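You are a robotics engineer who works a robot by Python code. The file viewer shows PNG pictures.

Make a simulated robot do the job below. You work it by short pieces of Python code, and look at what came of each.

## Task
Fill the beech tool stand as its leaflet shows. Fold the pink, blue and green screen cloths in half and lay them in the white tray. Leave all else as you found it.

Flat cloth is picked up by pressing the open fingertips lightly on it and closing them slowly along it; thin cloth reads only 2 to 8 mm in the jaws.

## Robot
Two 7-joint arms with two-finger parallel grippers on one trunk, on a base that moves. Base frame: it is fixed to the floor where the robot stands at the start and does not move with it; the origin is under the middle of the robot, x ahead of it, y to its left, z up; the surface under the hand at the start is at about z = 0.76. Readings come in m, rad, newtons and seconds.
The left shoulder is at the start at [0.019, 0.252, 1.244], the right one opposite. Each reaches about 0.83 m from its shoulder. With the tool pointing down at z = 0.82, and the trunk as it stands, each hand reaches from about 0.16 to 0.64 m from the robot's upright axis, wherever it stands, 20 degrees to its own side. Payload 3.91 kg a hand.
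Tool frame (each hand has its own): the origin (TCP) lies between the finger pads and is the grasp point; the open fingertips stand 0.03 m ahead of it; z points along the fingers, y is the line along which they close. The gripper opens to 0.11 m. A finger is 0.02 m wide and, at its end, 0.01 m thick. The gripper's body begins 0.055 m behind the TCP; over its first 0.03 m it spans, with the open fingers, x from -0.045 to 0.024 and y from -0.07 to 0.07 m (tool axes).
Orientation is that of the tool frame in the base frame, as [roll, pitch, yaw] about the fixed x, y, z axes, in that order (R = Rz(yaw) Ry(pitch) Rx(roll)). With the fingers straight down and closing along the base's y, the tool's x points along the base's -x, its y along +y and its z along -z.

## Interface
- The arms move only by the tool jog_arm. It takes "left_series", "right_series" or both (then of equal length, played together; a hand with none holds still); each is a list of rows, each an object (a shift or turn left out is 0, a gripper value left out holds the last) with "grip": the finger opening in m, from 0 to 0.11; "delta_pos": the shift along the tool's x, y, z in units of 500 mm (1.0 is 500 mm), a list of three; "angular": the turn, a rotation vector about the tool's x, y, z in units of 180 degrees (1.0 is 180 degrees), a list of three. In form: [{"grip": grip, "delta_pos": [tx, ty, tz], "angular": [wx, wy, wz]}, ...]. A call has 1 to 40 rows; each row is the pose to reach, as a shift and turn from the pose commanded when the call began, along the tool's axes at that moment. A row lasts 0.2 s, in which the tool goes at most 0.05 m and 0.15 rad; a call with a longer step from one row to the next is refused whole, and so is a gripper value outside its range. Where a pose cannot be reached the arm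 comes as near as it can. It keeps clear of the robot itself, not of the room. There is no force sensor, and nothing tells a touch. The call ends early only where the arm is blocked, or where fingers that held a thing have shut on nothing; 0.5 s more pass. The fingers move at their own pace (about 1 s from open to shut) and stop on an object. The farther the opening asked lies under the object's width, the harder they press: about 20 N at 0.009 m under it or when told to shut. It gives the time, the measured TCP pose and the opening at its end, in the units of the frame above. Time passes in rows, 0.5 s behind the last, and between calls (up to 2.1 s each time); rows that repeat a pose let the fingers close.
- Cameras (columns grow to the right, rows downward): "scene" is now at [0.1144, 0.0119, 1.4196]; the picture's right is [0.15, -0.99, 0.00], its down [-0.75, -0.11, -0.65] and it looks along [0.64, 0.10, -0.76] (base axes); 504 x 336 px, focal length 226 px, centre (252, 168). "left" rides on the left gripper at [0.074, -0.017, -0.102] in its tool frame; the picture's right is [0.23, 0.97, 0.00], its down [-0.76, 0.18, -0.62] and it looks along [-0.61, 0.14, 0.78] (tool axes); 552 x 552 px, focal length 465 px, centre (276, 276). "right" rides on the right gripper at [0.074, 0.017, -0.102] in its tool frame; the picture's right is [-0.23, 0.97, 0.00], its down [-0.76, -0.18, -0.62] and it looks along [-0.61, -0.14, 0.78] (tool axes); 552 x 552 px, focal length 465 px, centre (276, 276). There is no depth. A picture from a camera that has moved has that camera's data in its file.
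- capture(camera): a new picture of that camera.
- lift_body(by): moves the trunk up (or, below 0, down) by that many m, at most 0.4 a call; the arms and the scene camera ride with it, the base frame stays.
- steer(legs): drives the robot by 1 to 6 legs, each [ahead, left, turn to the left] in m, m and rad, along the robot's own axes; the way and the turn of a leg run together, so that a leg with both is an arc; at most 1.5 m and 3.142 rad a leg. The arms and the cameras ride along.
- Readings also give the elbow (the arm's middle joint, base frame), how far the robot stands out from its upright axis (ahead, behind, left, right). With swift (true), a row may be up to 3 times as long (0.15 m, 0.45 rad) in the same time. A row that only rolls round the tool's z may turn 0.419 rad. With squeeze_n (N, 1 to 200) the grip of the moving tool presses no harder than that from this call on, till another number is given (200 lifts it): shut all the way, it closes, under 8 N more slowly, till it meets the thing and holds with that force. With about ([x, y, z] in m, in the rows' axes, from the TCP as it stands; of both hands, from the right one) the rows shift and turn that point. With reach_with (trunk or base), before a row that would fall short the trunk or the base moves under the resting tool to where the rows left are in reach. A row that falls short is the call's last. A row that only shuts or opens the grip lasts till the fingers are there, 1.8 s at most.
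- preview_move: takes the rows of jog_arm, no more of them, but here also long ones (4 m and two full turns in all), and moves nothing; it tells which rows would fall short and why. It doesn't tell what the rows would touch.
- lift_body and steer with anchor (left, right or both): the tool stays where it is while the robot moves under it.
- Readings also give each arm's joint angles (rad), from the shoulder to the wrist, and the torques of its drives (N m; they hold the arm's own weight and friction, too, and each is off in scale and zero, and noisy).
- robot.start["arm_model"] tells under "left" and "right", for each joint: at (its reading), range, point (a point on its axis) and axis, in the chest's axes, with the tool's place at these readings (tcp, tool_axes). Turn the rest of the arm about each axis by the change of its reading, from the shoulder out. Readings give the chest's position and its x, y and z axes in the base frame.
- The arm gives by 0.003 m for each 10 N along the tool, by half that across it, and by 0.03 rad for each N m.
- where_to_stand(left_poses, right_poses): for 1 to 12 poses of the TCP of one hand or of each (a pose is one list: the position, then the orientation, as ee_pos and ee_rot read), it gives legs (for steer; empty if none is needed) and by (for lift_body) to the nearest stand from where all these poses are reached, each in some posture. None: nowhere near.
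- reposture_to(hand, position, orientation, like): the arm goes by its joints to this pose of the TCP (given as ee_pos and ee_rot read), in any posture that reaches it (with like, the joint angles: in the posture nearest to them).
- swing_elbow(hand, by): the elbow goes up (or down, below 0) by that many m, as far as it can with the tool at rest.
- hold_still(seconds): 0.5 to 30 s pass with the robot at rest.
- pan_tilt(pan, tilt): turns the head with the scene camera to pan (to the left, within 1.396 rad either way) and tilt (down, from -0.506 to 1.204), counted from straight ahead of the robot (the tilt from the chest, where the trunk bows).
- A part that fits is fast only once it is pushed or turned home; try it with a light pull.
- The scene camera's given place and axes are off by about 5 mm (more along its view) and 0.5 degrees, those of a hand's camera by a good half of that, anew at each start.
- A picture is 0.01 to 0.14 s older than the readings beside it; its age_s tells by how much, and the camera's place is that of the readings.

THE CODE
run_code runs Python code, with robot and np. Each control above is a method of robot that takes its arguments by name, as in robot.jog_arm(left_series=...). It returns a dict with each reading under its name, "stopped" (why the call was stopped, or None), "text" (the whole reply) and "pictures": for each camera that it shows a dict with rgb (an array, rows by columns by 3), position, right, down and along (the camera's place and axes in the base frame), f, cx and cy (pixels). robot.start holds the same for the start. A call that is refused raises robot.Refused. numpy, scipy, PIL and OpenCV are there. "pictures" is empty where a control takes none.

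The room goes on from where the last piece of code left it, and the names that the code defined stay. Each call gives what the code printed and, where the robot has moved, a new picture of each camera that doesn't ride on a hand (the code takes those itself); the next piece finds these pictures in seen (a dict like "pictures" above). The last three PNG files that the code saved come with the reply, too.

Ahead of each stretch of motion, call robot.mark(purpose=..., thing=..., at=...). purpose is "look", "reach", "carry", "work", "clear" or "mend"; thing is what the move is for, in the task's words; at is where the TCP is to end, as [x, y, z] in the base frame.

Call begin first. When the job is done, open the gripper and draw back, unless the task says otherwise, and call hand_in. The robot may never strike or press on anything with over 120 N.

Request:
begin()

```text
The code runs in /workdir/runs/start0.
t: 0.0
left_ee_pos: [0.4553, 0.351, 1.0143]
left_ee_rot: [3.138, 0.006, -3.136]
left_width: 0.11
left_joint angles: [0.953, 0.81, -0.524, 1.787, 1.079, -2.009, 0.578]
left_joint torques: [14.56, 5.12, 9.69, 4.18, -0.08, 0.04, 0.05]
left_elbow: [0.2021, 0.483, 1.086]
right_ee_pos: [0.4211, -0.084, 0.9943]
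right_ee_rot: [-3.133, -0.002, -3.138]
right_width: 0.11
right_joint angles: [1.471, 0.456, -1.382, 1.819, -1.822, 1.695, -1.822]
right_joint torques: [17.66, 1.42, 10.68, 4.42, 0.41, -0.03, -0.07]
right_elbow: [0.318, -0.372, 1.156]
trunk travel left (down, up): [-0.496, 0.018]
robot x, y, heading: [-0.0018, -0.0013, 0.005]
stands out: [0.51, 0.28, 0.56, 0.44]
chest position: [-0.0009, 0.0, 1.2474]
chest axes: [[0.9796, 0.0, -0.2011], [0.0, 1.0, 0.0], [0.2011, 0.0, 0.9796]]
head pan, tilt: [0.15, 0.862]
at 0 s; pictures: scene
```

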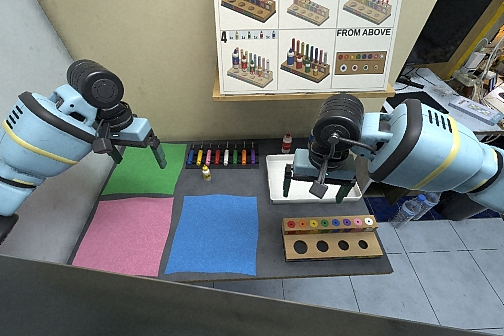

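```python
from PIL import Image
import json
print(robot.start.keys())
print(robot.start['arm_model'])
print(robot.start['text'])
def save(p,name,scale=2):
    im=Image.fromarray(p['rgb'])
    im=im.resize((int(im.width*scale),int(im.height*scale)),Image.LANCZOS)
    im.save(name)
P={}
for c in ['scene','left','right']:
    r=robot.capture(camera=c)
    P[c]=r['pictures'][c]
    print({k:v for k,v in P[c].items() if k!='rgb'})
    save(P[c],c+'.png',3 if c=='scene' else 2)
```

```text
dict_keys(['stopped', 'text', 't', 'left_ee_pos', 'left_ee_rot', 'left_width', 'left_joint angles', 'left_joint torques', 'left_elbow', 'right_ee_pos', 'right_ee_rot', 'right_width', 'right_joint angles', 'right_joint torques', 'right_elbow', 'trunk travel left (down, up)', 'robot x, y, heading', 'stands out', 'chest position', 'chest axes', 'head pan, tilt', 'pictures', 'arm_model'])
{'left': {'at': [0.95365, 0.80948, -0.52273, 1.78687, 1.07809, -2.00975, 0.57805], 'range': [[-1.15192, 2.96706], [-0.40143, 2.56563], [-2.56563, 2.56563], [0.03491, 2.51327], [-2.86234, 2.86234], [-2.00713, 2.00713], [-3.00197, 3.00197]], 'point': [[0.02, 0.182, 0.0], [0.02, 0.252, 0.0], [0.0762, 0.3243, -0.0399], [0.2311, 0.4826, -0.1179], [0.3173, 0.4533, -0.0703], [0.4546, 0.3506, 0.0491], [0.466, 0.3508, -0.0047]], 'axis': [[0.0, -1.0, 0.0], [0.5787, 0.0, 0.8155], [-0.5626, -0.724, 0.3992], [0.2226, -0.5977, -0.7702], [-0.6571, 0.4916, -0.5714], [-0.5292, -0.8407, -0.1147], [-0.2067, -0.0034, 0.9784]], 'slides': [False, False, False, False, False, False, False], 'tcp': [0.4939, 0.3512, -0.1368], 'tool_axes': [[-0.9784, -0.0059, -0.2067], [-0.0064, 1.0, 0.0021], [0.2067, 0.0034, -0.9784]]}, 'right': {'at': [1.47166, 0.45553, -1.3816, 1.81881, -1.82195, 1.69419, -1.82212], 'range': [[-1.15192, 2.96706], [-0.40143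, 2.56563], [-2.56563, 2.56563], [0.03491, 2.51327], [-2.86234, 2.86234], [-2.00713, 2.00713], [-3.00197, 3.00197]], 'point': [[0.02, -0.182, 0.0], [0.02, -0.252, 0.0], [0.1092, -0.2959, -0.0089], [0.3309, -0.3719, -0.0253], [0.3813, -0.2836, -0.0109], [0.4263, -0.0824, 0.0229], [0.4373, -0.0828, -0.031]], 'axis': [[0.0, -1.0, 0.0], [-0.099, 0.0, -0.9951], [0.8936, -0.4399, -0.0889], [0.015, -0.1689, 0.9855], [0.2154, 0.963, 0.1617], [-0.9495, 0.2453, -0.1957], [0.1998, -0.008, -0.9798]], 'slides': [False, False, False, False, False, False, False], 'tcp': [0.4643, -0.0839, -0.1633], 'tool_axes': [[-0.9798, -0.0036, -0.1998], [-0.0019, 1.0, -0.0085], [0.1998, -0.008, -0.9798]]}}
t: 0.0
left_ee_pos: [0.4553, 0.351, 1.0143]
left_ee_rot: [3.138, 0.006, -3.136]
left_width: 0.11
left_joint angles: [0.953, 0.81, -0.524, 1.787, 1.079, -2.009, 0.578]
left_joint torques: [14.56, 5.12, 9.69, 4.18, -0.08, 0.04, 0.05]
left_elbow: [0.2021, 0.483, 1.086]
right_ee_pos: [0.4211, -0.084, 0.9943]
right_ee_rot: [-3.133, -0.002, -3.138]
right_width: 0.11
right_joint angles: [1.471, 0.456, -1.382, 1.819, -1.822, 1.695, -1.822]
right_joint torques: [17.66, 1.42, 10.68, 4.42, 0.41, -0.03, -0.07]
right_elbow: [0.318, -0.372, 1.156]
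trunk travel left (down, up): [-0.496, 0.018]
robot x, y, heading: [-0.0018, -0.0013, 0.005]
stands out: [0.51, 0.28, 0.56, 0.44]
chest position: [-0.0009, 0.0, 1.2474]
chest axes: [[0.9796, 0.0, -0.2011], [0.0, 1.0, 0.0], [0.2011, 0.0, 0.9796]]
head pan, tilt: [0.15, 0.862]
{'position': array([0.1144, 0.0119, 1.4196]), 'right': array([ 0.1491, -0.9888,  0.    ]), 'down': array([-0.751 , -0.1132, -0.6505]), 'along': array([ 0.6432,  0.097 , -0.7595]), 'f': 225.6, 'cx': 252.0, 'cy': 168.0, 'age_s': 0.041}
{'position': array([0.3823, 0.3339, 1.1154]), 'right': array([-0.2344,  0.9721,  0.0037]), 'down': array([0.7565, 0.18  , 0.6287]), 'along': array([ 0.6106,  0.1502, -0.7776]), 'f': 465.4, 'cx': 276.0, 'cy': 276.0, 'age_s': 0.016}
{'position': array([ 0.3471, -0.0672,  1.0971]), 'right': array([ 0.2223,  0.9749, -0.0063]), 'down': array([ 0.763 , -0.17  ,  0.6236]), 'along': array([ 0.6069, -0.1435, -0.7817]), 'f': 465.4, 'cx': 276.0, 'cy': 276.0, 'age_s': 0.035}
at 0 s; pictures: scene.png, left.png, right.png
```

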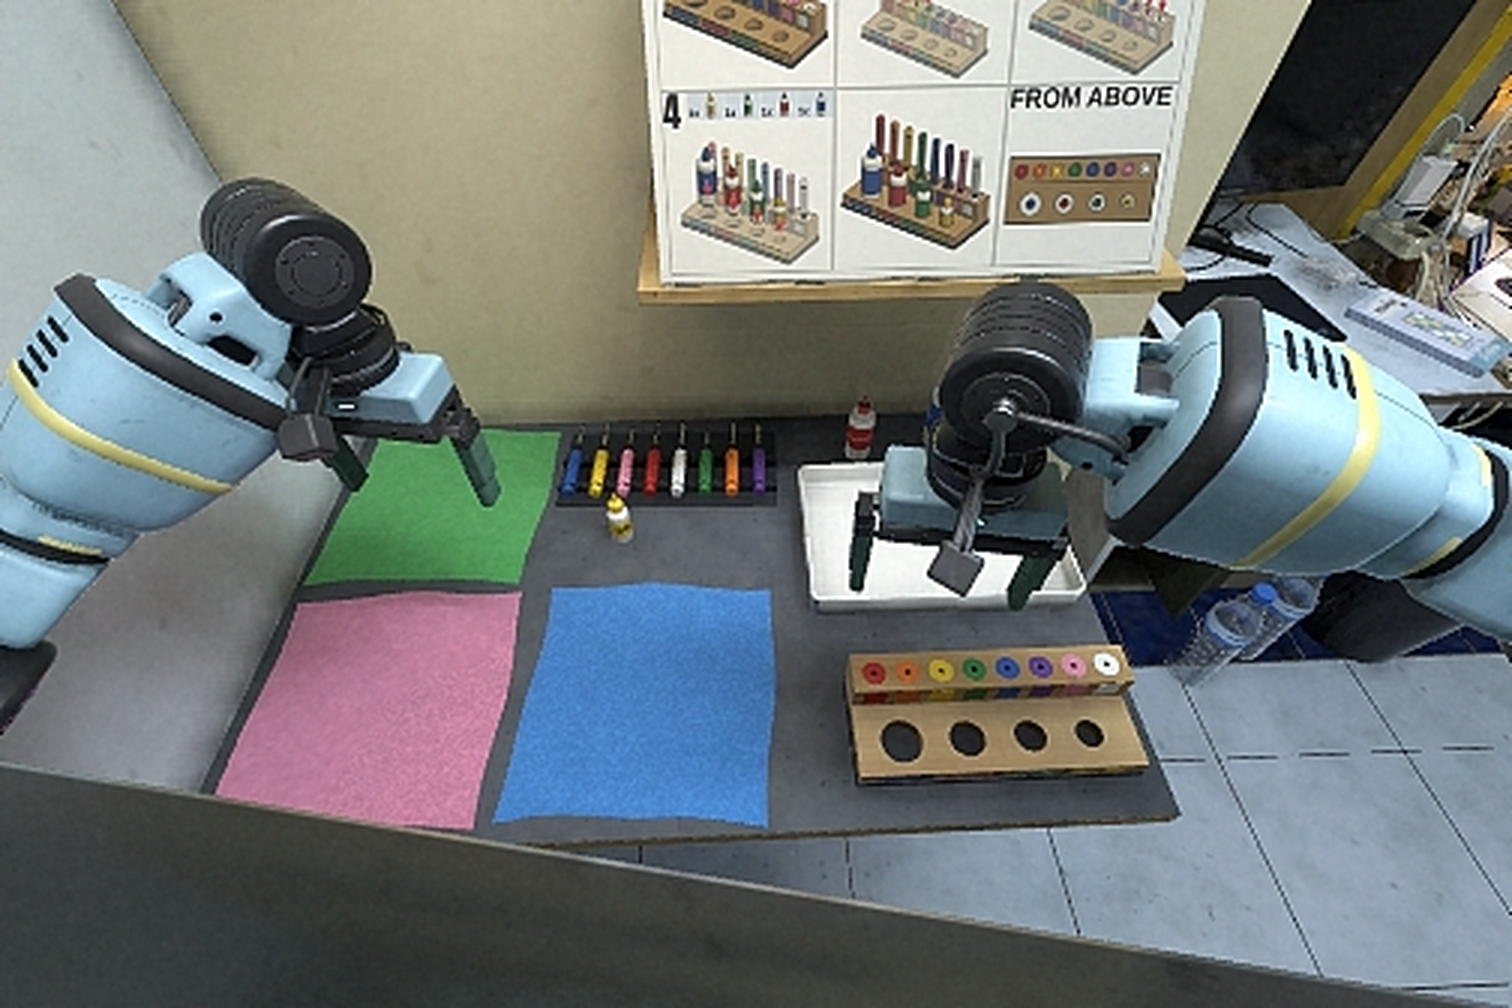

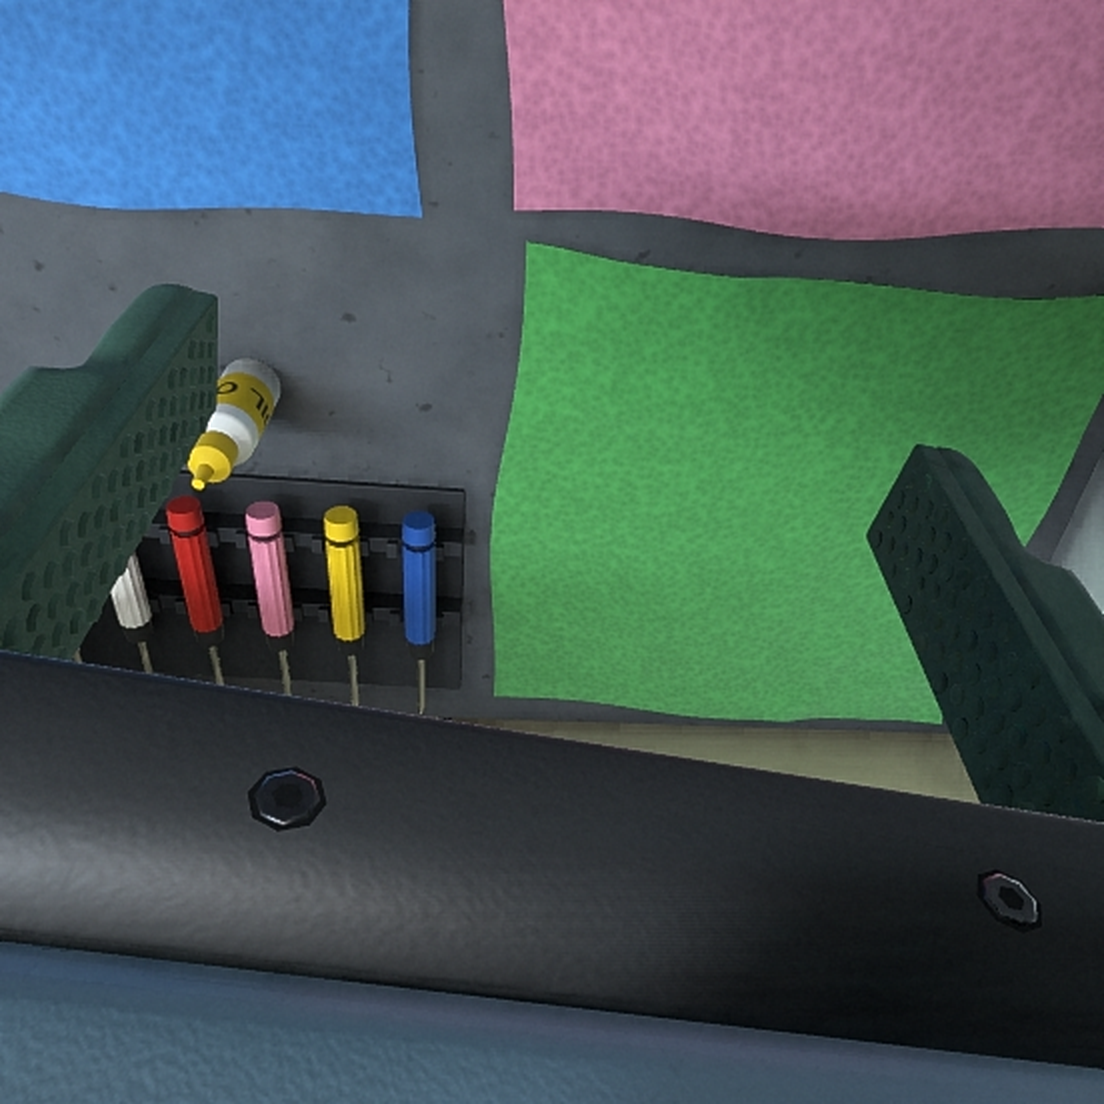

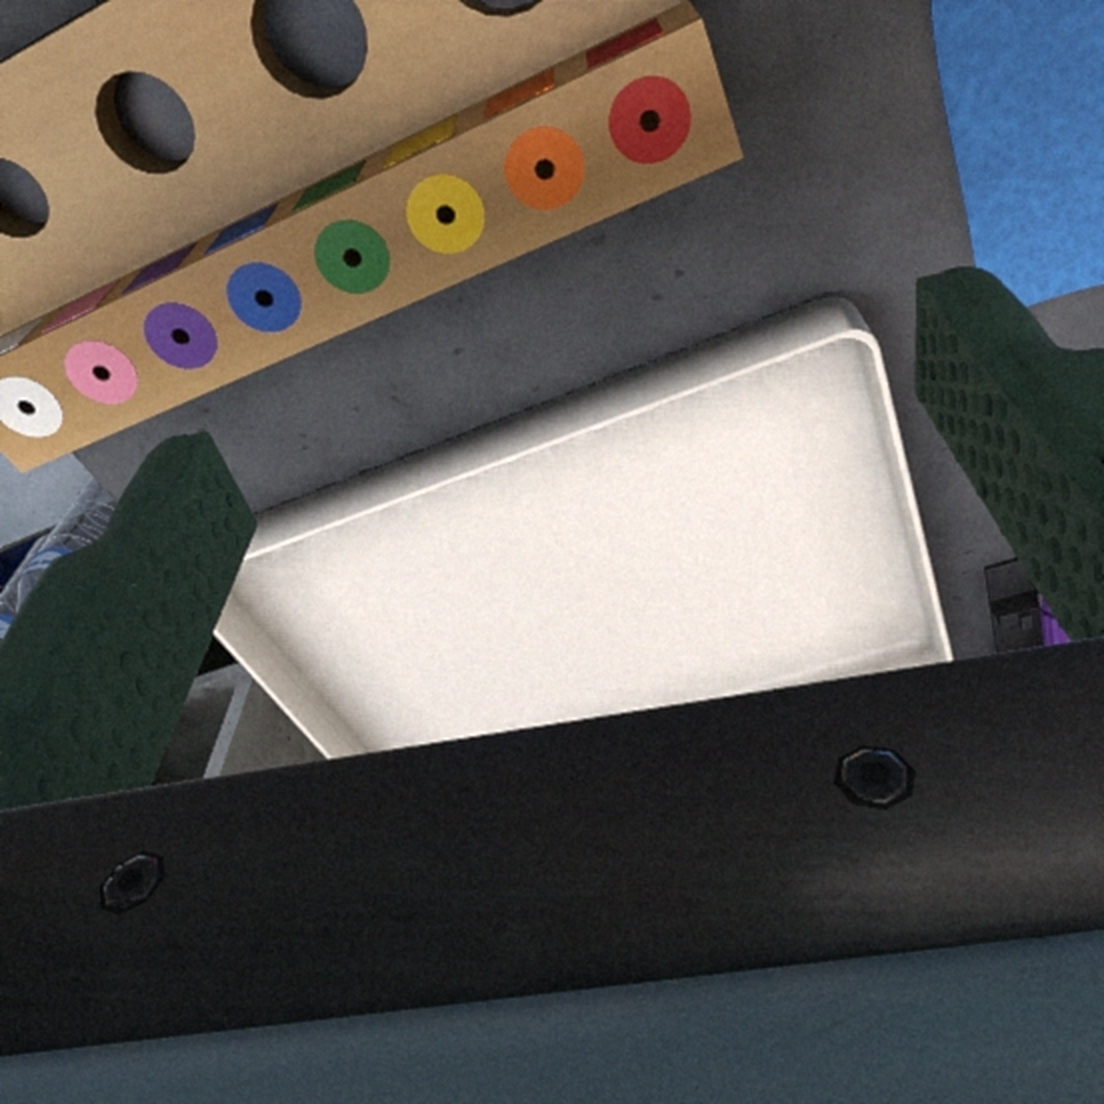

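```python
S0=P['scene']; L0=P['left']; R0=P['right']
robot.mark(purpose='look',thing='leaflet',at=[0.4211,-0.084,0.9943])
r=robot.pan_tilt(pan=-0.15,tilt=0.2)
print(r['text'])
S1=robot.capture(camera='scene')['pictures']['scene']
save(S1,'scene.png',3)
```

```text
t: 1.4
left_ee_pos: [0.4553, 0.351, 1.0143]
left_ee_rot: [3.138, 0.006, -3.136]
left_width: 0.11
left_joint angles: [0.953, 0.81, -0.524, 1.787, 1.079, -2.009, 0.578]
left_joint torques: [14.53, 4.8, 9.93, 4.69, 0.02, 0.03, 0.04]
left_elbow: [0.2021, 0.483, 1.086]
right_ee_pos: [0.4211, -0.084, 0.9943]
right_ee_rot: [-3.133, -0.002, -3.138]
right_width: 0.11
right_joint angles: [1.471, 0.456, -1.382, 1.819, -1.822, 1.695, -1.822]
right_joint torques: [17.6, 1.62, 10.34, 5.05, 0.37, -0.01, -0.04]
right_elbow: [0.318, -0.372, 1.156]
trunk travel left (down, up): [-0.496, 0.018]
robot x, y, heading: [-0.0018, -0.0013, 0.005]
stands out: [0.51, 0.28, 0.56, 0.44]
chest position: [-0.0009, 0.0, 1.2474]
chest axes: [[0.9796, 0.0, -0.2011], [0.0, 1.0, 0.0], [0.2011, 0.0, 0.9796]]
head pan, tilt: [-0.15, 0.201]
at 1 s; pictures: scene, scene.png
```

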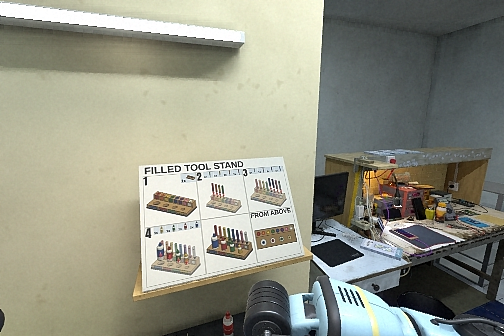

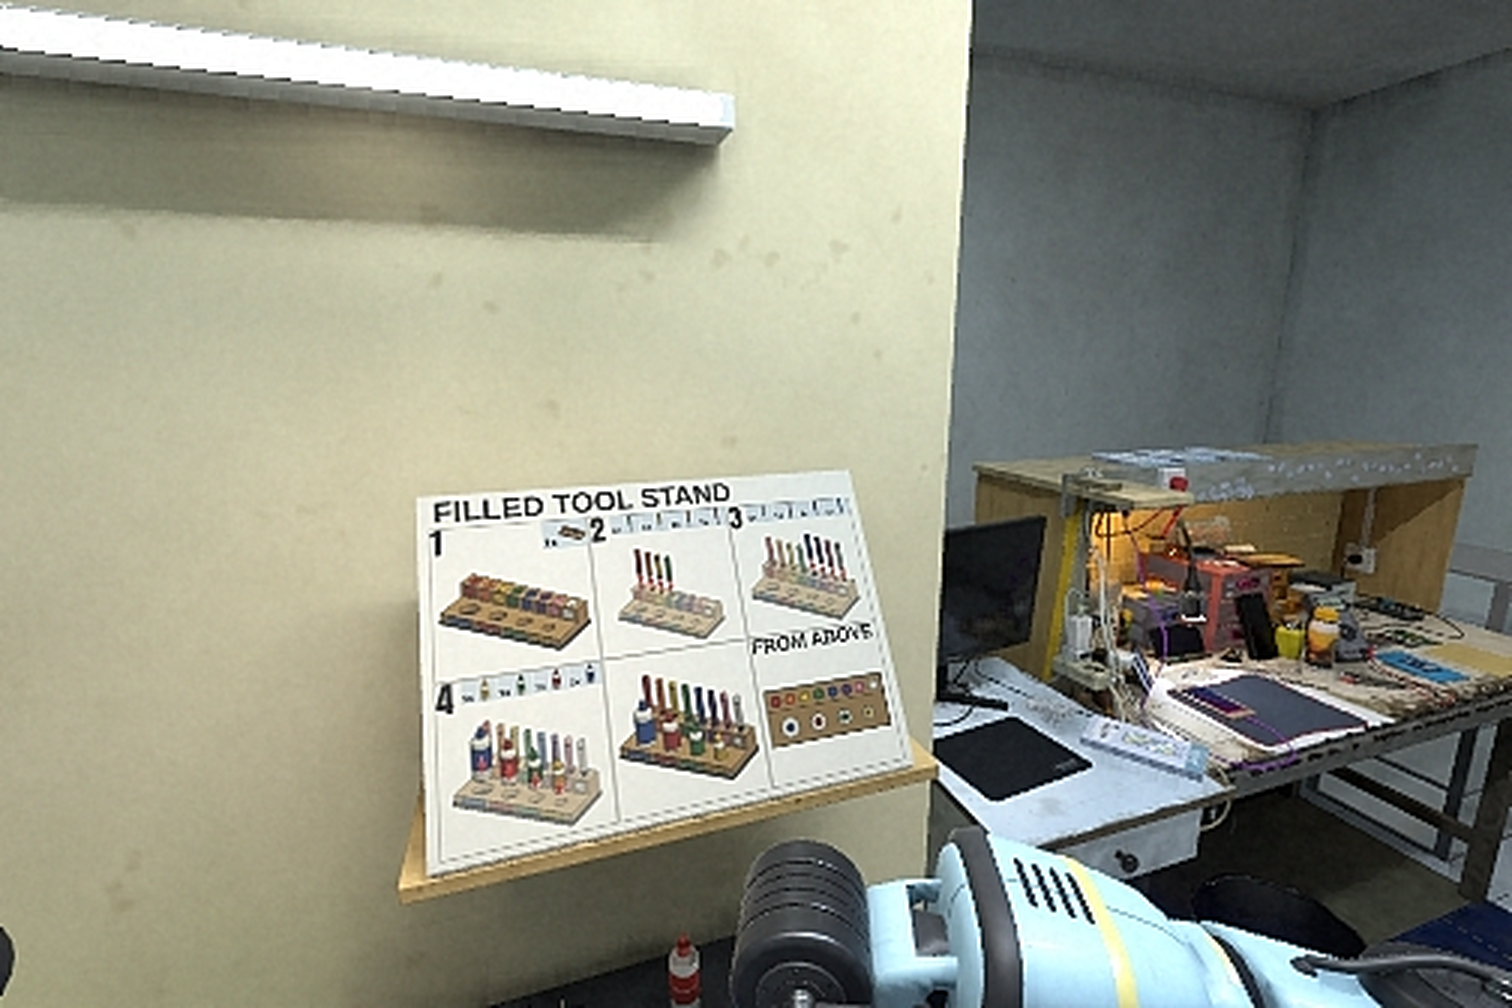

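```python
def crop(p,box,name,scale=8):
    im=Image.fromarray(p['rgb'] if isinstance(p,dict) else p).crop(box)
    im=im.resize((int(im.width*scale),int(im.height*scale)),Image.BICUBIC); im.save(name)
ims=[robot.capture(camera='scene')['pictures']['scene']['rgb'].astype(float) for i in range(6)]
avg=np.mean(ims,0).astype(np.uint8)
crop(avg,(132,152,312,298),'a.png',8)
crop(S0,(210,0,405,100),'b.png',8)
```

```text
at 1 s; pictures: a.png, b.png
```

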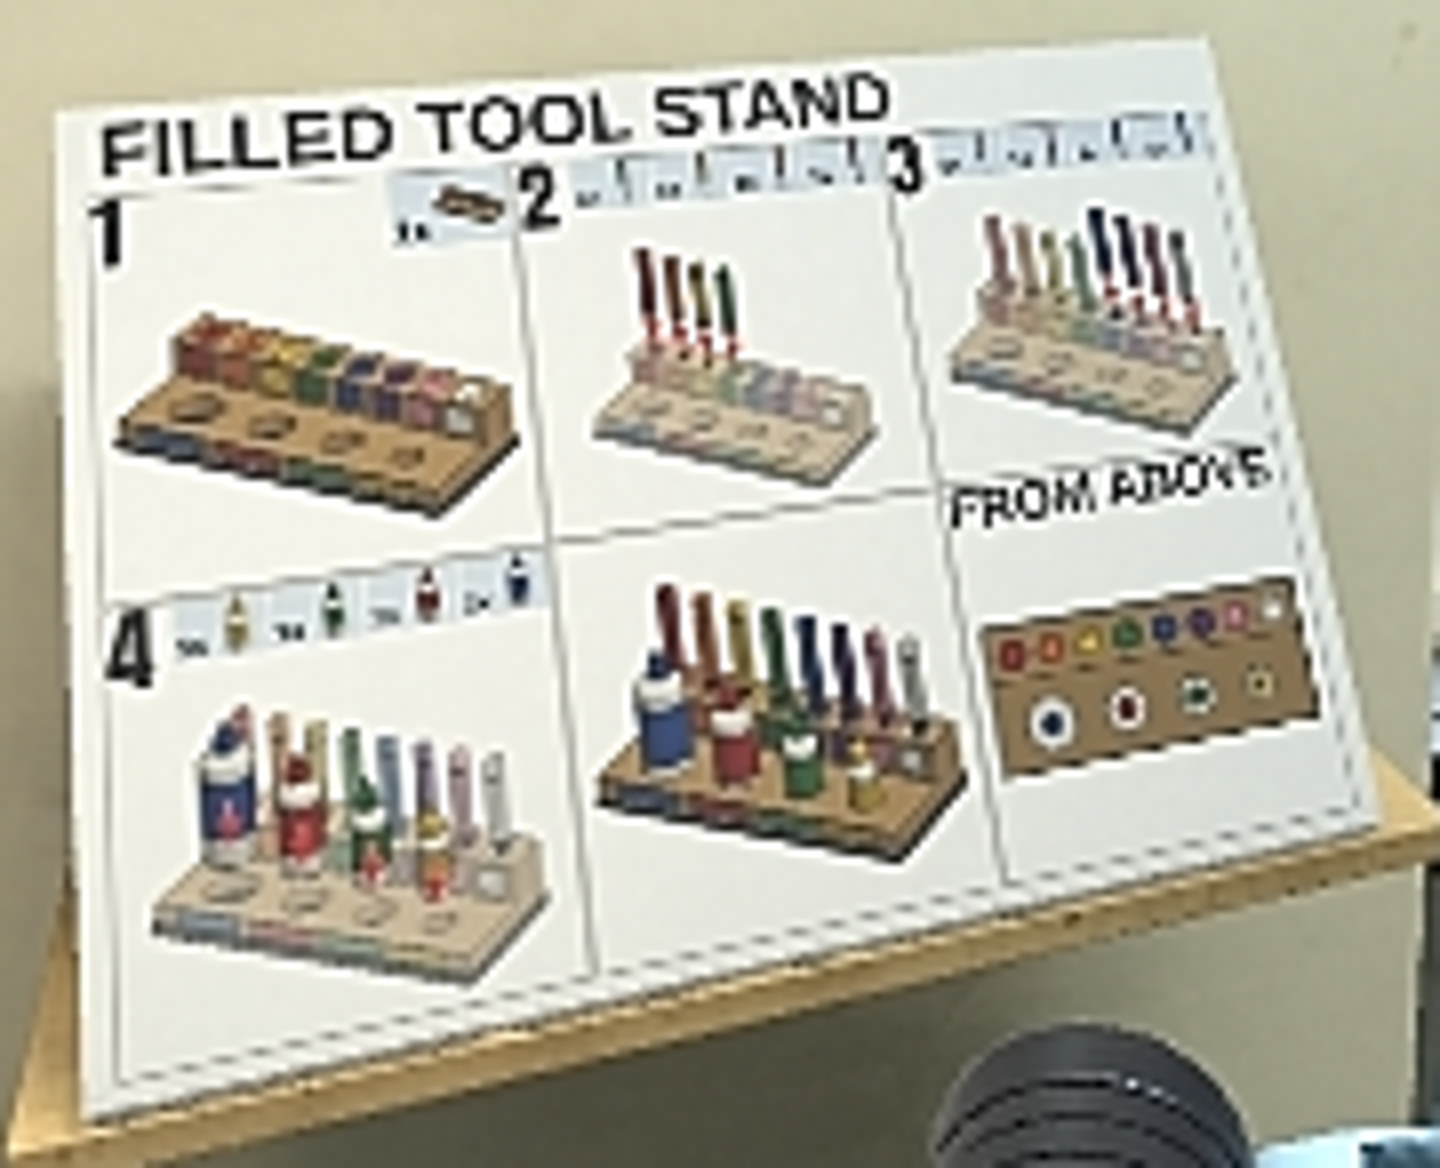

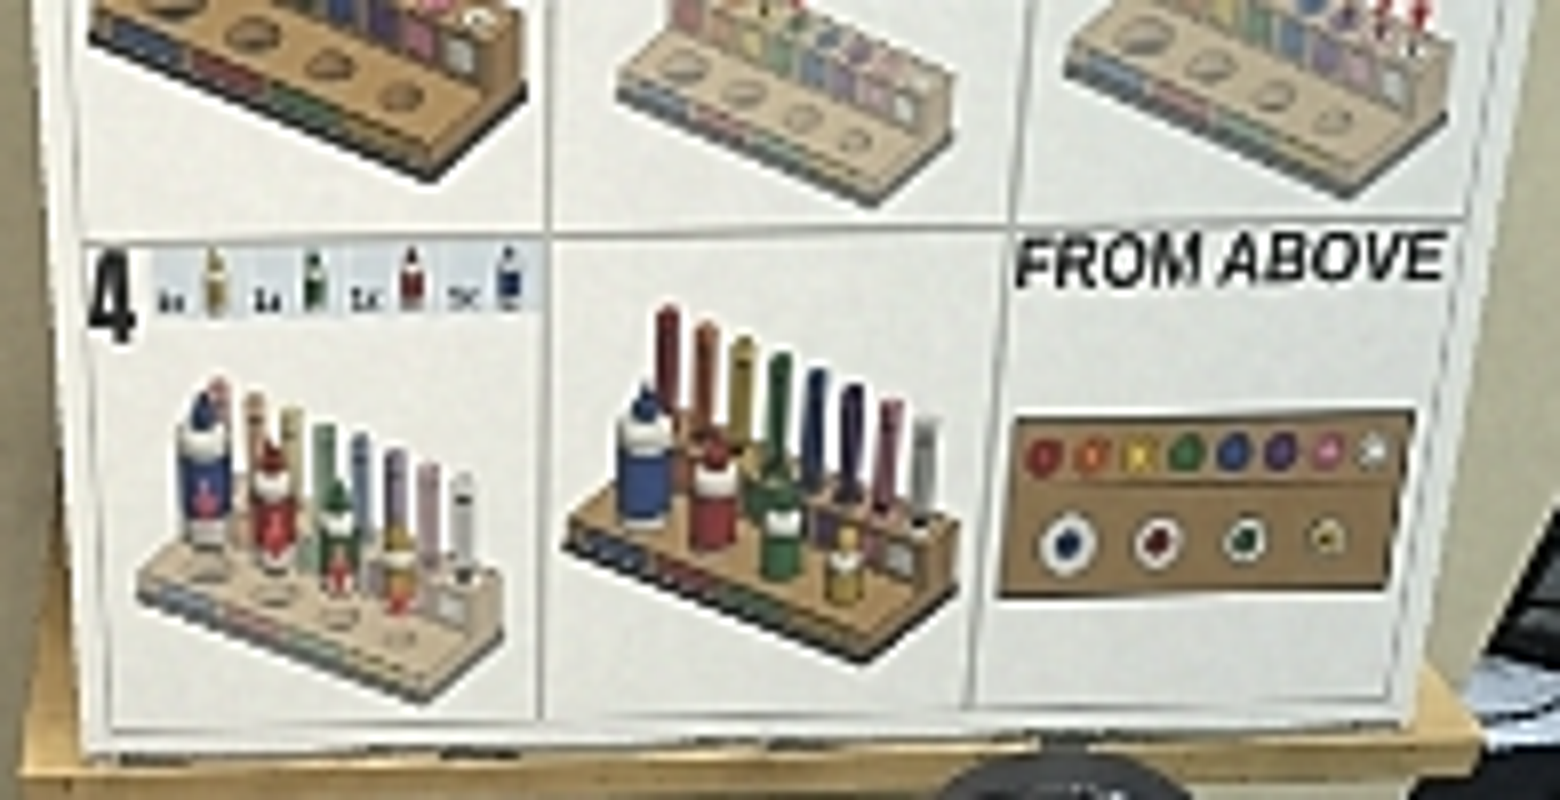

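```python
robot.mark(purpose='look',thing='tool stand, tools and cloths',at=[0.4211,-0.084,0.9943])
r=robot.pan_tilt(pan=0.0,tilt=0.8)
def cap(c,n=1):
    p=robot.capture(camera=c)['pictures'][c]
    if n>1:
        ims=[p['rgb'].astype(float)]+[robot.capture(camera=c)['pictures'][c]['rgb'].astype(float) for i in range(n-1)]
        p=dict(p); p['rgb']=np.mean(ims,0).round().astype(np.uint8)
    return p
S2=cap('scene',3)
def ray(p,u,v):
    d=np.array(p['along'])+np.array(p['right'])*(u-p['cx'])/p['f']+np.array(p['down'])*(v-p['cy'])/p['f']
    return np.array(p['position']),d/np.linalg.norm(d)
def onz(p,u,v,z=0.76):
    o,d=ray(p,u,v); return o+d*(z-o[2])/d[2]
def proj(p,X):
    d=np.array(X)-p['position']; zz=d@p['along']
    return np.array([p['cx']+p['f']*(d@p['right'])/zz,p['cy']+p['f']*(d@p['down'])/zz])
def tri(obs):
    A=np.zeros((3,3));b=np.zeros(3)
    for p,u,v in obs:
        o,d=ray(p,u,v);M=np.eye(3)-np.outer(d,d);A+=M;b+=M@o
    X=np.linalg.solve(A,b)
    return X,[np.round(proj(p,X)-[u,v],1) for p,u,v in obs]
np.set_printoptions(precision=4,suppress=True,linewidth=150)
for n,(u,v) in dict(tab_nr=(1180,818),tab_nl=(205,790),tab_fl=(400,422),tab_fr=(900,413),pink1=(300,603),pink2=(521,592),pink3=(474,828),pink4=(217,793),blue1=(552,589),blue2=(770,590),blue3=(769,826),blue4=(495,823),gr1=(560,433),gr2=(518,584),gr3=(303,584),tray1=(797,466),tray2=(812,608),tray3=(1087,600),st1=(857,785),st2=(1148,772),ybot=(622,540),rbot=(858,458),drvb=(569,490),drvp=(759,490),tipb=(583,425)).items():
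    print(n,onz(S0,u/3,v/3))
crop(S2,(100,100,450,320),'scene.png',4.4)
```

```text
tab_nr [ 0.3557 -0.3455  0.76  ]
tab_nl [0.2448 0.5566 0.76  ]
tab_fl [0.7498 0.6232 0.76  ]
tab_fr [ 0.8759 -0.0844  0.76  ]
pink1 [0.4485 0.5881 0.76  ]
pink2 [0.5003 0.3445 0.76  ]
pink3 [0.2509 0.292  0.76  ]
pink4 [0.244  0.5436 0.76  ]
blue1 [0.5095 0.3105 0.76  ]
blue2 [0.5458 0.0606 0.76  ]
blue3 [0.2926 0.0268 0.76  ]
blue4 [0.2578 0.2748 0.76  ]
gr1 [0.7621 0.389  0.76  ]
gr2 [0.5103 0.3521 0.76  ]
gr3 [0.4729 0.5998 0.76  ]
tray1 [0.7479 0.0515 0.76  ]
tray2 [0.5289 0.0102 0.76  ]
tray3 [ 0.5865 -0.2999  0.76  ]
st1 [ 0.341  -0.0506  0.76  ]
st2 [ 0.3947 -0.3257  0.76  ]
ybot [0.591  0.2501 0.76  ]
rbot [ 0.7753 -0.029   0.76  ]
drvb [0.6604 0.3413 0.76  ]
drvp [0.6974 0.0959 0.76  ]
tipb [0.7829 0.3621 0.76  ]
at 3 s; pictures: scene, scene.png
```

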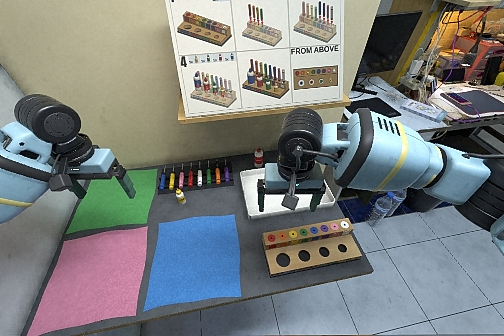

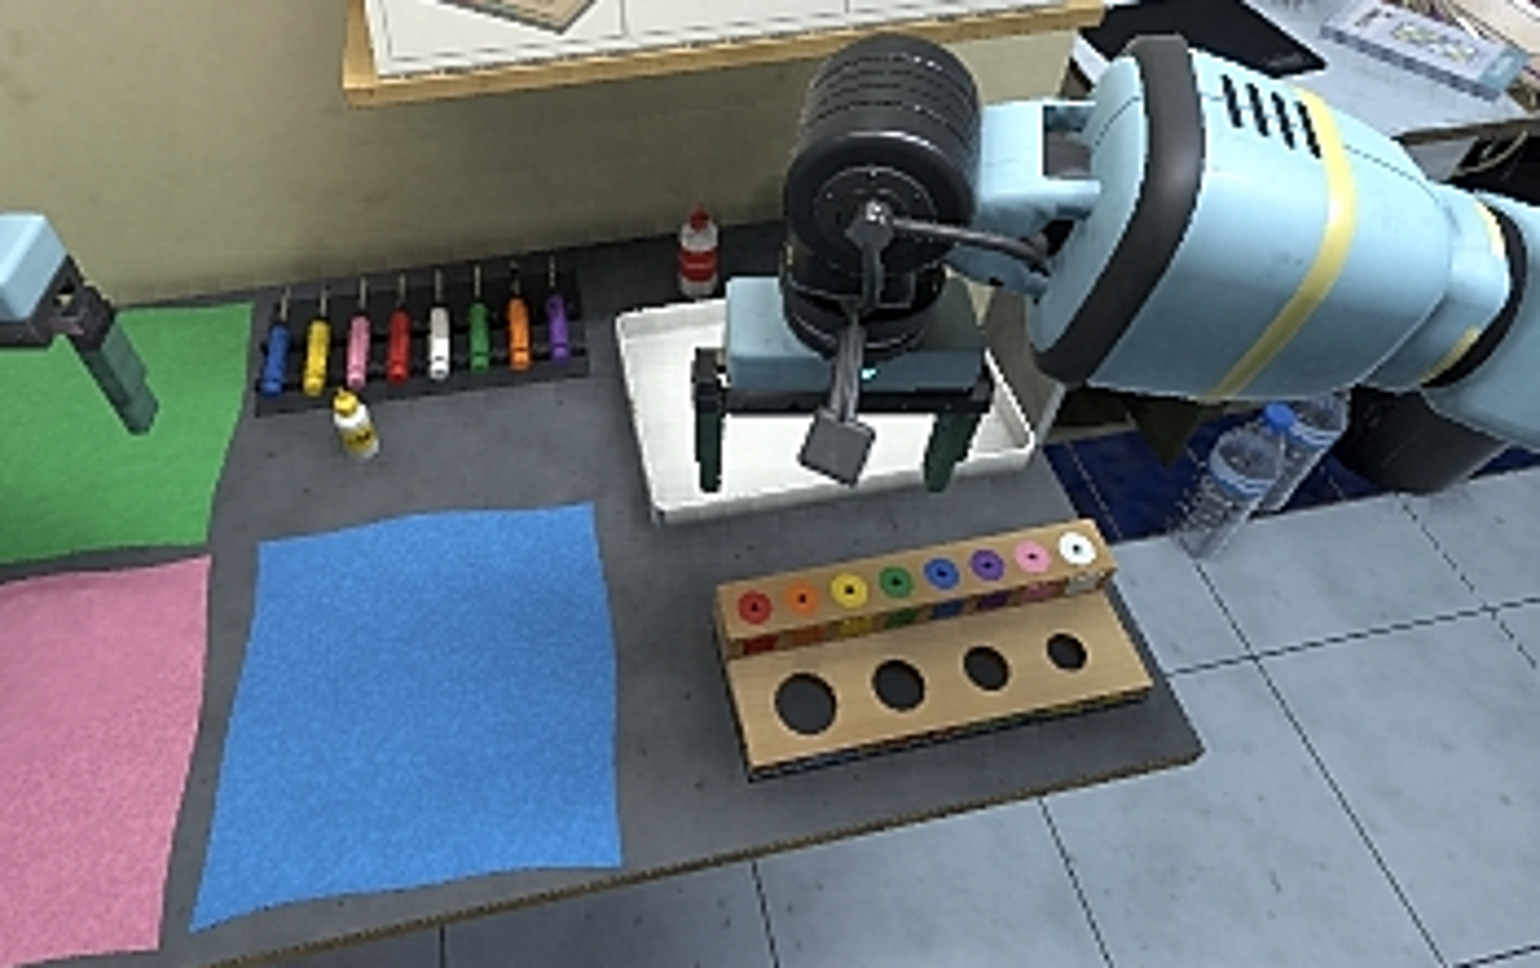

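```python
# pixel convention: enlarged px/scale  (cx=252 -> continuous coords)
def s0(u,v): return (S0,u/3,v/3)
def l0(u,v): return (L0,u/2,v/2)
def r0(u,v): return (R0,u/2,v/2)
print('blue corner',tri([s0(552,589),l0(423,217)]))
print('pink corner',tri([s0(521,592),l0(515,211)]))
print('green nr',tri([s0(518,584),l0(527,241)]))
print('green fr',tri([s0(560,433),l0(495,696)]))
print('ybot tip',tri([s0(615,492),l0(198,487)]))
print('blue butt',tri([s0(568,490),l0(419,518)]))
print('red butt',tri([s0(651,489),l0(184,505)]))
print('blue tip',tri([s0(583,424),l0(421,712)]))
for n,a,b in [('red',(873,672),(649,120)),('or',(907,671),(544,168)),('ye',(940,670),(445,214)),('gr',(974,668),(352,257)),('bl',(1007,667),(264,298)),('pu',(1040,666),(180,336)),('pi',(1074,665),(101,373)),('wh',(1107,663),(26,407))]:
    print(n,tri([s0(*a),r0(*b)]))
print('tray corner',tri([s0(811,597),r0(872,335)]))
for uv in [(1180,818),(900,832),(600,846)]: print('front edge',onz(S0,uv[0]/3,uv[1]/3))
for uv in [(500,423),(700,419),(900,413)]: print('back edge',onz(S0,uv[0]/3,uv[1]/3))
print(onz(L0,600/2,722/2),onz(L0,900/2,730/2))
```

```text
blue corner (array([0.5176, 0.3161, 0.7475]), [array([ 0.1, -0.1]), array([ 0.4, -0.5])])
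pink corner (array([0.5072, 0.3505, 0.7481]), [array([-0.,  0.]), array([-0. ,  0.1])])
green nr (array([0.5172, 0.3577, 0.7489]), [array([ 0., -0.]), array([ 0.2, -0.2])])
green fr (array([0.7762, 0.3966, 0.75  ]), [array([-0.1, -0.7]), array([-0. , -2.7])])
ybot tip (array([0.6083, 0.2529, 0.8284]), [array([-0. ,  0.1]), array([-0.1,  0.5])])
blue butt (array([0.6476, 0.3358, 0.7729]), [array([-0.1,  0.4]), array([-0.4,  1.5])])
red butt (array([0.6647, 0.231 , 0.7734]), [array([-0.1,  0.4]), array([-0.3,  1.6])])
blue tip (array([0.7723, 0.3559, 0.775 ]), [array([-0.1, -0.5]), array([-0. , -1.8])])
red (array([ 0.4144, -0.0552,  0.843 ]), [array([1.1, 0.8]), array([6.9, 2.4])])
or (array([ 0.4163, -0.084 ,  0.8526]), [array([0.9, 0.4]), array([5.1, 0.6])])
ye (array([ 0.4191, -0.1114,  0.8589]), [array([0.6, 0.1]), array([ 3. , -0.5])])
gr (array([ 0.4227, -0.1386,  0.8642]), [array([-0.1,  0. ]), array([-0.4,  0.2])])
bl (array([ 0.4307, -0.1688,  0.8583]), [array([-0.5,  0.2]), array([-1.8,  1.7])])
pu (array([ 0.4393, -0.2005,  0.8514]), [array([-0.6,  0.5]), array([-2.,  3.])])
pi (array([ 0.4493, -0.235 ,  0.8424]), [array([-0.7,  0.7]), array([-1.8,  4.1])])
wh (array([ 0.457 , -0.267 ,  0.8393]), [array([-0.7,  1. ]), array([-1.5,  5.1])])
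tray corner (array([0.5186, 0.0112, 0.7904]), [array([0.3, 1.3]), array([3. , 5.4])])
front edge [ 0.3557 -0.3455  0.76  ]
front edge [ 0.3052 -0.0914  0.76  ]
front edge [0.2534 0.1742 0.76  ]
back edge [0.7692 0.4808 0.76  ]
back edge [0.8201 0.1997 0.76  ]
back edge [ 0.8759 -0.0844  0.76  ]
[0.7774 0.459  0.76  ] [0.744  0.6308 0.76  ]
at 3 s; pictures: none, as the robot has not moved
```

```python
from scipy.spatial.transform import Rotation as Rot
ZT=0.75
fe=np.array([onz(S0,u/3,v/3,ZT) for u,v in [(1180,815),(900,830),(600,843)]])
be=np.array([onz(S0,u/3,v/3,ZT) for u,v in [(500,423),(700,419),(900,413)]])
print(fe,be)
for e in (fe,be):
    d=e[0]-e[-1]; print(np.arctan(-d[0]/d[1]))
AT=0.192
U=np.array([np.cos(AT),np.sin(AT),0]);V=np.array([-np.sin(AT),np.cos(AT),0]);Z=np.array([0,0,1.])
def uv(X): return np.array([X@U,X@V,X[2]])
def xyz(u,v,z): return u*U+v*V+z*Z
print([uv(x) for x in fe],[uv(x) for x in be])
def onu(p,a,b,u):
    o,d=ray(p,a,b); return o+d*(u-o@U)/(d@U)
uw=0.86
print('wall corner',uv(onu(S0,110/3,0,uw)),uv(onu(S0,220/3,180/3,uw)))
sb=onu(S0,648/3,212/3,uw);print('shelf back left',uv(sb))
print('shelf front',uv(onz(S0,639/3,290/3,sb[2])),uv(onz(S0,1186/3,280/3,sb[2])))
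print('shelf tri',uv(tri([s0(639,291),(S1,400/3,884/3)])[0]),uv(tri([s0(1186,279),(S1,937/3,766/3)])[0]))
for n,(u,v) in dict(tab_nr=(1180,818),tab_nl=(205,790),tab_l2=(300,585),pink1=(300,603),pink2=(521,592),pink3=(474,828),pink4=(217,793),blue1=(552,589),blue2=(770,590),blue3=(769,826),blue4=(495,823),gr1=(560,433),gr2=(518,584),gr3=(303,584),st1=(857,785),st2=(1148,772),ybot=(622,538),rbot=(858,455)).items():
    print(n,uv(onz(S0,u/3,v/3,ZT)))
for n,(u,v) in dict(tray1=(797,466),tray2=(809,598),tray3=(1087,590)).items(): print(n,uv(onz(S0,u/3,v/3,0.78)))
import inspect
print([m for m in dir(robot) if not m.startswith('_')])
crop(S2,(0,60,252,336),'a.png',4)
```

```text
[[ 0.3621 -0.3515  0.75  ]
 [ 0.3099 -0.0929  0.75  ]
 [ 0.2579  0.1774  0.75  ]] [[ 0.7791  0.4879  0.75  ]
 [ 0.8308  0.2026  0.75  ]
 [ 0.8875 -0.0859  0.75  ]]
0.19440974072502368
0.1866535915837803
[array([ 0.2884, -0.4142,  0.75  ]), array([ 0.2864, -0.1503,  0.75  ]), array([0.2871, 0.1249, 0.75  ])] [array([0.8579, 0.3303, 0.75  ]), array([0.8542, 0.0403, 0.75  ]), array([ 0.8548, -0.2537,  0.75  ])]
wall corner [0.86   0.5255 1.2563] [0.86   0.5228 1.1005]
shelf back left [0.86   0.0793 1.0569]
shelf front [0.7022 0.0783 1.0569] [ 0.6972 -0.4587  1.0569]
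shelf tri [0.6372 0.0674 1.0954] [ 0.6129 -0.3937  1.1101]
tab_nr [ 0.2858 -0.413   0.75  ]
tab_nl [0.35   0.5074 0.75  ]
tab_l2 [0.5844 0.5092 0.75  ]
pink1 [0.5591 0.4994 0.75  ]
pink2 [0.5635 0.2465 0.75  ]
pink3 [0.3048 0.2426 0.75  ]
pink4 [0.3467 0.4946 0.75  ]
blue1 [0.5662 0.2109 0.75  ]
blue2 [ 0.5539 -0.0452  0.75  ]
blue3 [ 0.295  -0.0298  0.75  ]
blue4 [0.3084 0.2241 0.75  ]
gr1 [0.8331 0.2402 0.75  ]
gr2 [0.575  0.2521 0.75  ]
gr3 [0.5857 0.5062 0.75  ]
st1 [ 0.3282 -0.1163  0.75  ]
st2 [ 0.3285 -0.4008  0.75  ]
ybot [0.6388 0.1352 0.75  ]
rbot [ 0.7711 -0.1797  0.75  ]
tray1 [ 0.7249 -0.0896  0.78  ]
tray2 [ 0.5219 -0.0864  0.78  ]
tray3 [ 0.5192 -0.399   0.78  ]
['Refused', 'start']
at 3 s; pictures: a.png
```

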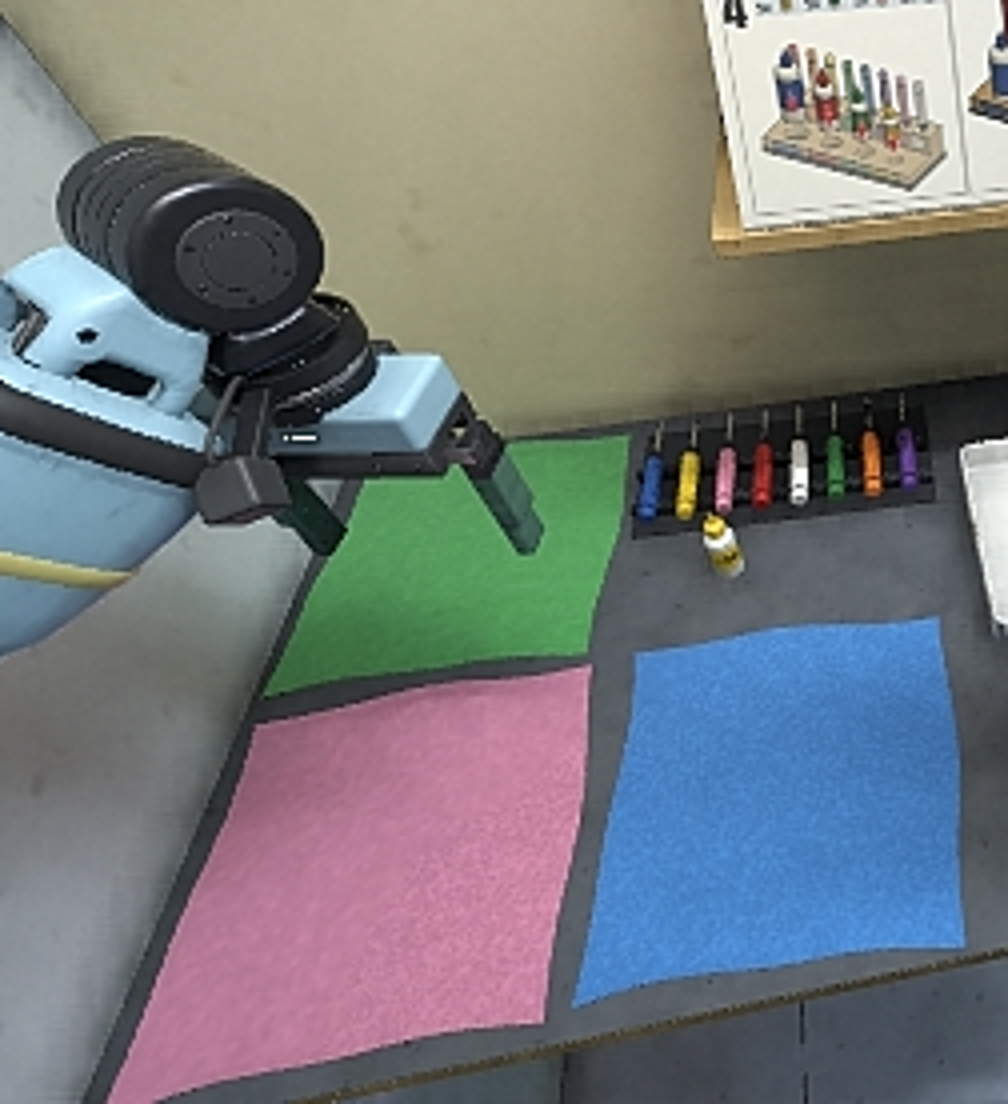

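```python
from scipy.optimize import least_squares
AM=robot.start['arm_model']
ST=dict(r)
def fk_chest(h,q):
    m=AM[h];R=np.eye(3);t=np.zeros(3);pts=[]
    for i in range(7):
        p=np.array(m['point'][i]);a=np.array(m['axis'][i]);a=a/np.linalg.norm(a)
        pts.append(R@p+t)
        Ri=Rot.from_rotvec(a*(q[i]-m['at'][i])).as_matrix()
        t=t+R@(p-Ri@p);R=R@Ri
    return R@np.array(m['tcp'])+t,R@np.array(m['tool_axes']).T,np.array(pts)
def chest(st): return np.array(st['chest position']),np.array(st['chest axes']).T
def fk(h,q,ch):
    p,R,pts=fk_chest(h,q);c,C=ch
    return c+C@p,C@R,c+pts@C.T
for h in ['left','right']:
    p,R,pts=fk(h,ST[h+'_joint angles'],chest(ST));print(p,Rot.from_matrix(R).as_euler('xyz'),'\n',np.array([uv(x) for x in pts]))
    print(np.linalg.norm(pts[3]-pts[1]),np.linalg.norm(pts[5]-pts[3]),np.linalg.norm(p-pts[5]))
def ik(h,p,R,ch,q0,w=0.003):
    rg=np.array(AM[h]['range']);q0=np.clip(q0,rg[:,0]+1e-3,rg[:,1]-1e-3)
    def f(q):
        pp,RR,_=fk(h,q,ch)
        return np.r_[pp-p,0.2*Rot.from_matrix(RR@R.T).as_rotvec(),w*(q-q0)]
    s=least_squares(f,q0,bounds=(rg[:,0],rg[:,1]),xtol=1e-5,ftol=1e-6)
    return s.x,np.linalg.norm(s.fun[:6])
def Rpick(a,az=0):
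    # tool tilted forward by a from straight down, heading az from table-u, camera on the near/under side
    h=np.cos(az)*U+np.sin(az)*V
    z=h*np.sin(a)-Z*np.cos(a);x=-h*np.cos(a)-Z*np.sin(a)
    return np.c_[x,np.cross(z,x),z]
def Rins(th,az):
    h=np.cos(az)*U+np.sin(az)*V
    z=h*np.sin(th)-Z*np.cos(th);x=Z*np.sin(th)+h*np.cos(th)
    return np.c_[x,np.cross(z,x),z]
def pose(p,R): return list(map(float,p))+list(map(float,Rot.from_matrix(R).as_euler('xyz')))
d2r=np.pi/180
a=40*d2r;th=np.pi/2-a
ps=[pose(xyz(0.74,v,0.773)-0.02*Rpick(a)[:,2],Rpick(a)) for v in (0.205,-0.04)]+[pose(xyz(0.41,v,z)-0.02*Rins(th,80*d2r)[:,2],Rins(th,80*d2r)) for v in (-0.135,-0.365) for z in (0.87,0.94)]
print(robot.where_to_stand(right_poses=ps))
print(robot.preview_move(right_series=[{'delta_pos':[-0.6,0.3,0.4]}]))
```

```text
[0.4551 0.3511 1.0135] [ 3.1383  0.0044 -3.1366] 
 [[0.0531 0.1751 1.2434]
 [0.0664 0.2438 1.2434]
 [0.1263 0.3058 1.193 ]
 [0.29   0.4354 1.0854]
 [0.3767 0.3886 1.1145]
 [0.5128 0.2574 1.2035]
 [0.5131 0.2575 1.1485]]
0.3341307135187488 0.3086579229574095 0.1900150816319913
[ 0.4209 -0.0843  0.9937] [-3.1324 -0.0023 -3.1383] 
 [[-0.0164 -0.1822  1.2434]
 [-0.0297 -0.2509  1.2434]
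 [ 0.0459 -0.3104  1.2167]
 [ 0.2412 -0.4259  1.1559]
 [ 0.3094 -0.3492  1.1598]
 [ 0.3978 -0.1614  1.1837]
 [ 0.3976 -0.1619  1.1287]]
0.3341863113706381 0.30860218000836465 0.1900493668536194
{'stopped': None, 'text': 'legs: [[0.15, 0.225, 0.0]]\nby: -0.1', 'legs': [[0.15, 0.225, 0.0]], 'by': -0.1, 'pictures': {}}
{'stopped': None, 'text': 'right hand would fall short: row 1 (row 1: the arm is stretched; short by 0.176 m and 0.0 rad; no clear posture reaches the last pose from here; it does with the base 0.2 m ahead and 0.0 to the left and the trunk moved by -0.15; with reach_with the robot looks for a place from which the rows are in reach)', 'right hand would fall short': 'row 1 (row 1: the arm is stretched; short by 0.176 m and 0.0 rad; no clear posture reaches the last pose from here; it does with the base 0.2 m ahead and 0.0 to the left and the trunk moved by -0.15; with reach_with the robot looks for a place from which the rows are in reach)', 'pictures': {}}
at 3 s; pictures: scene
```

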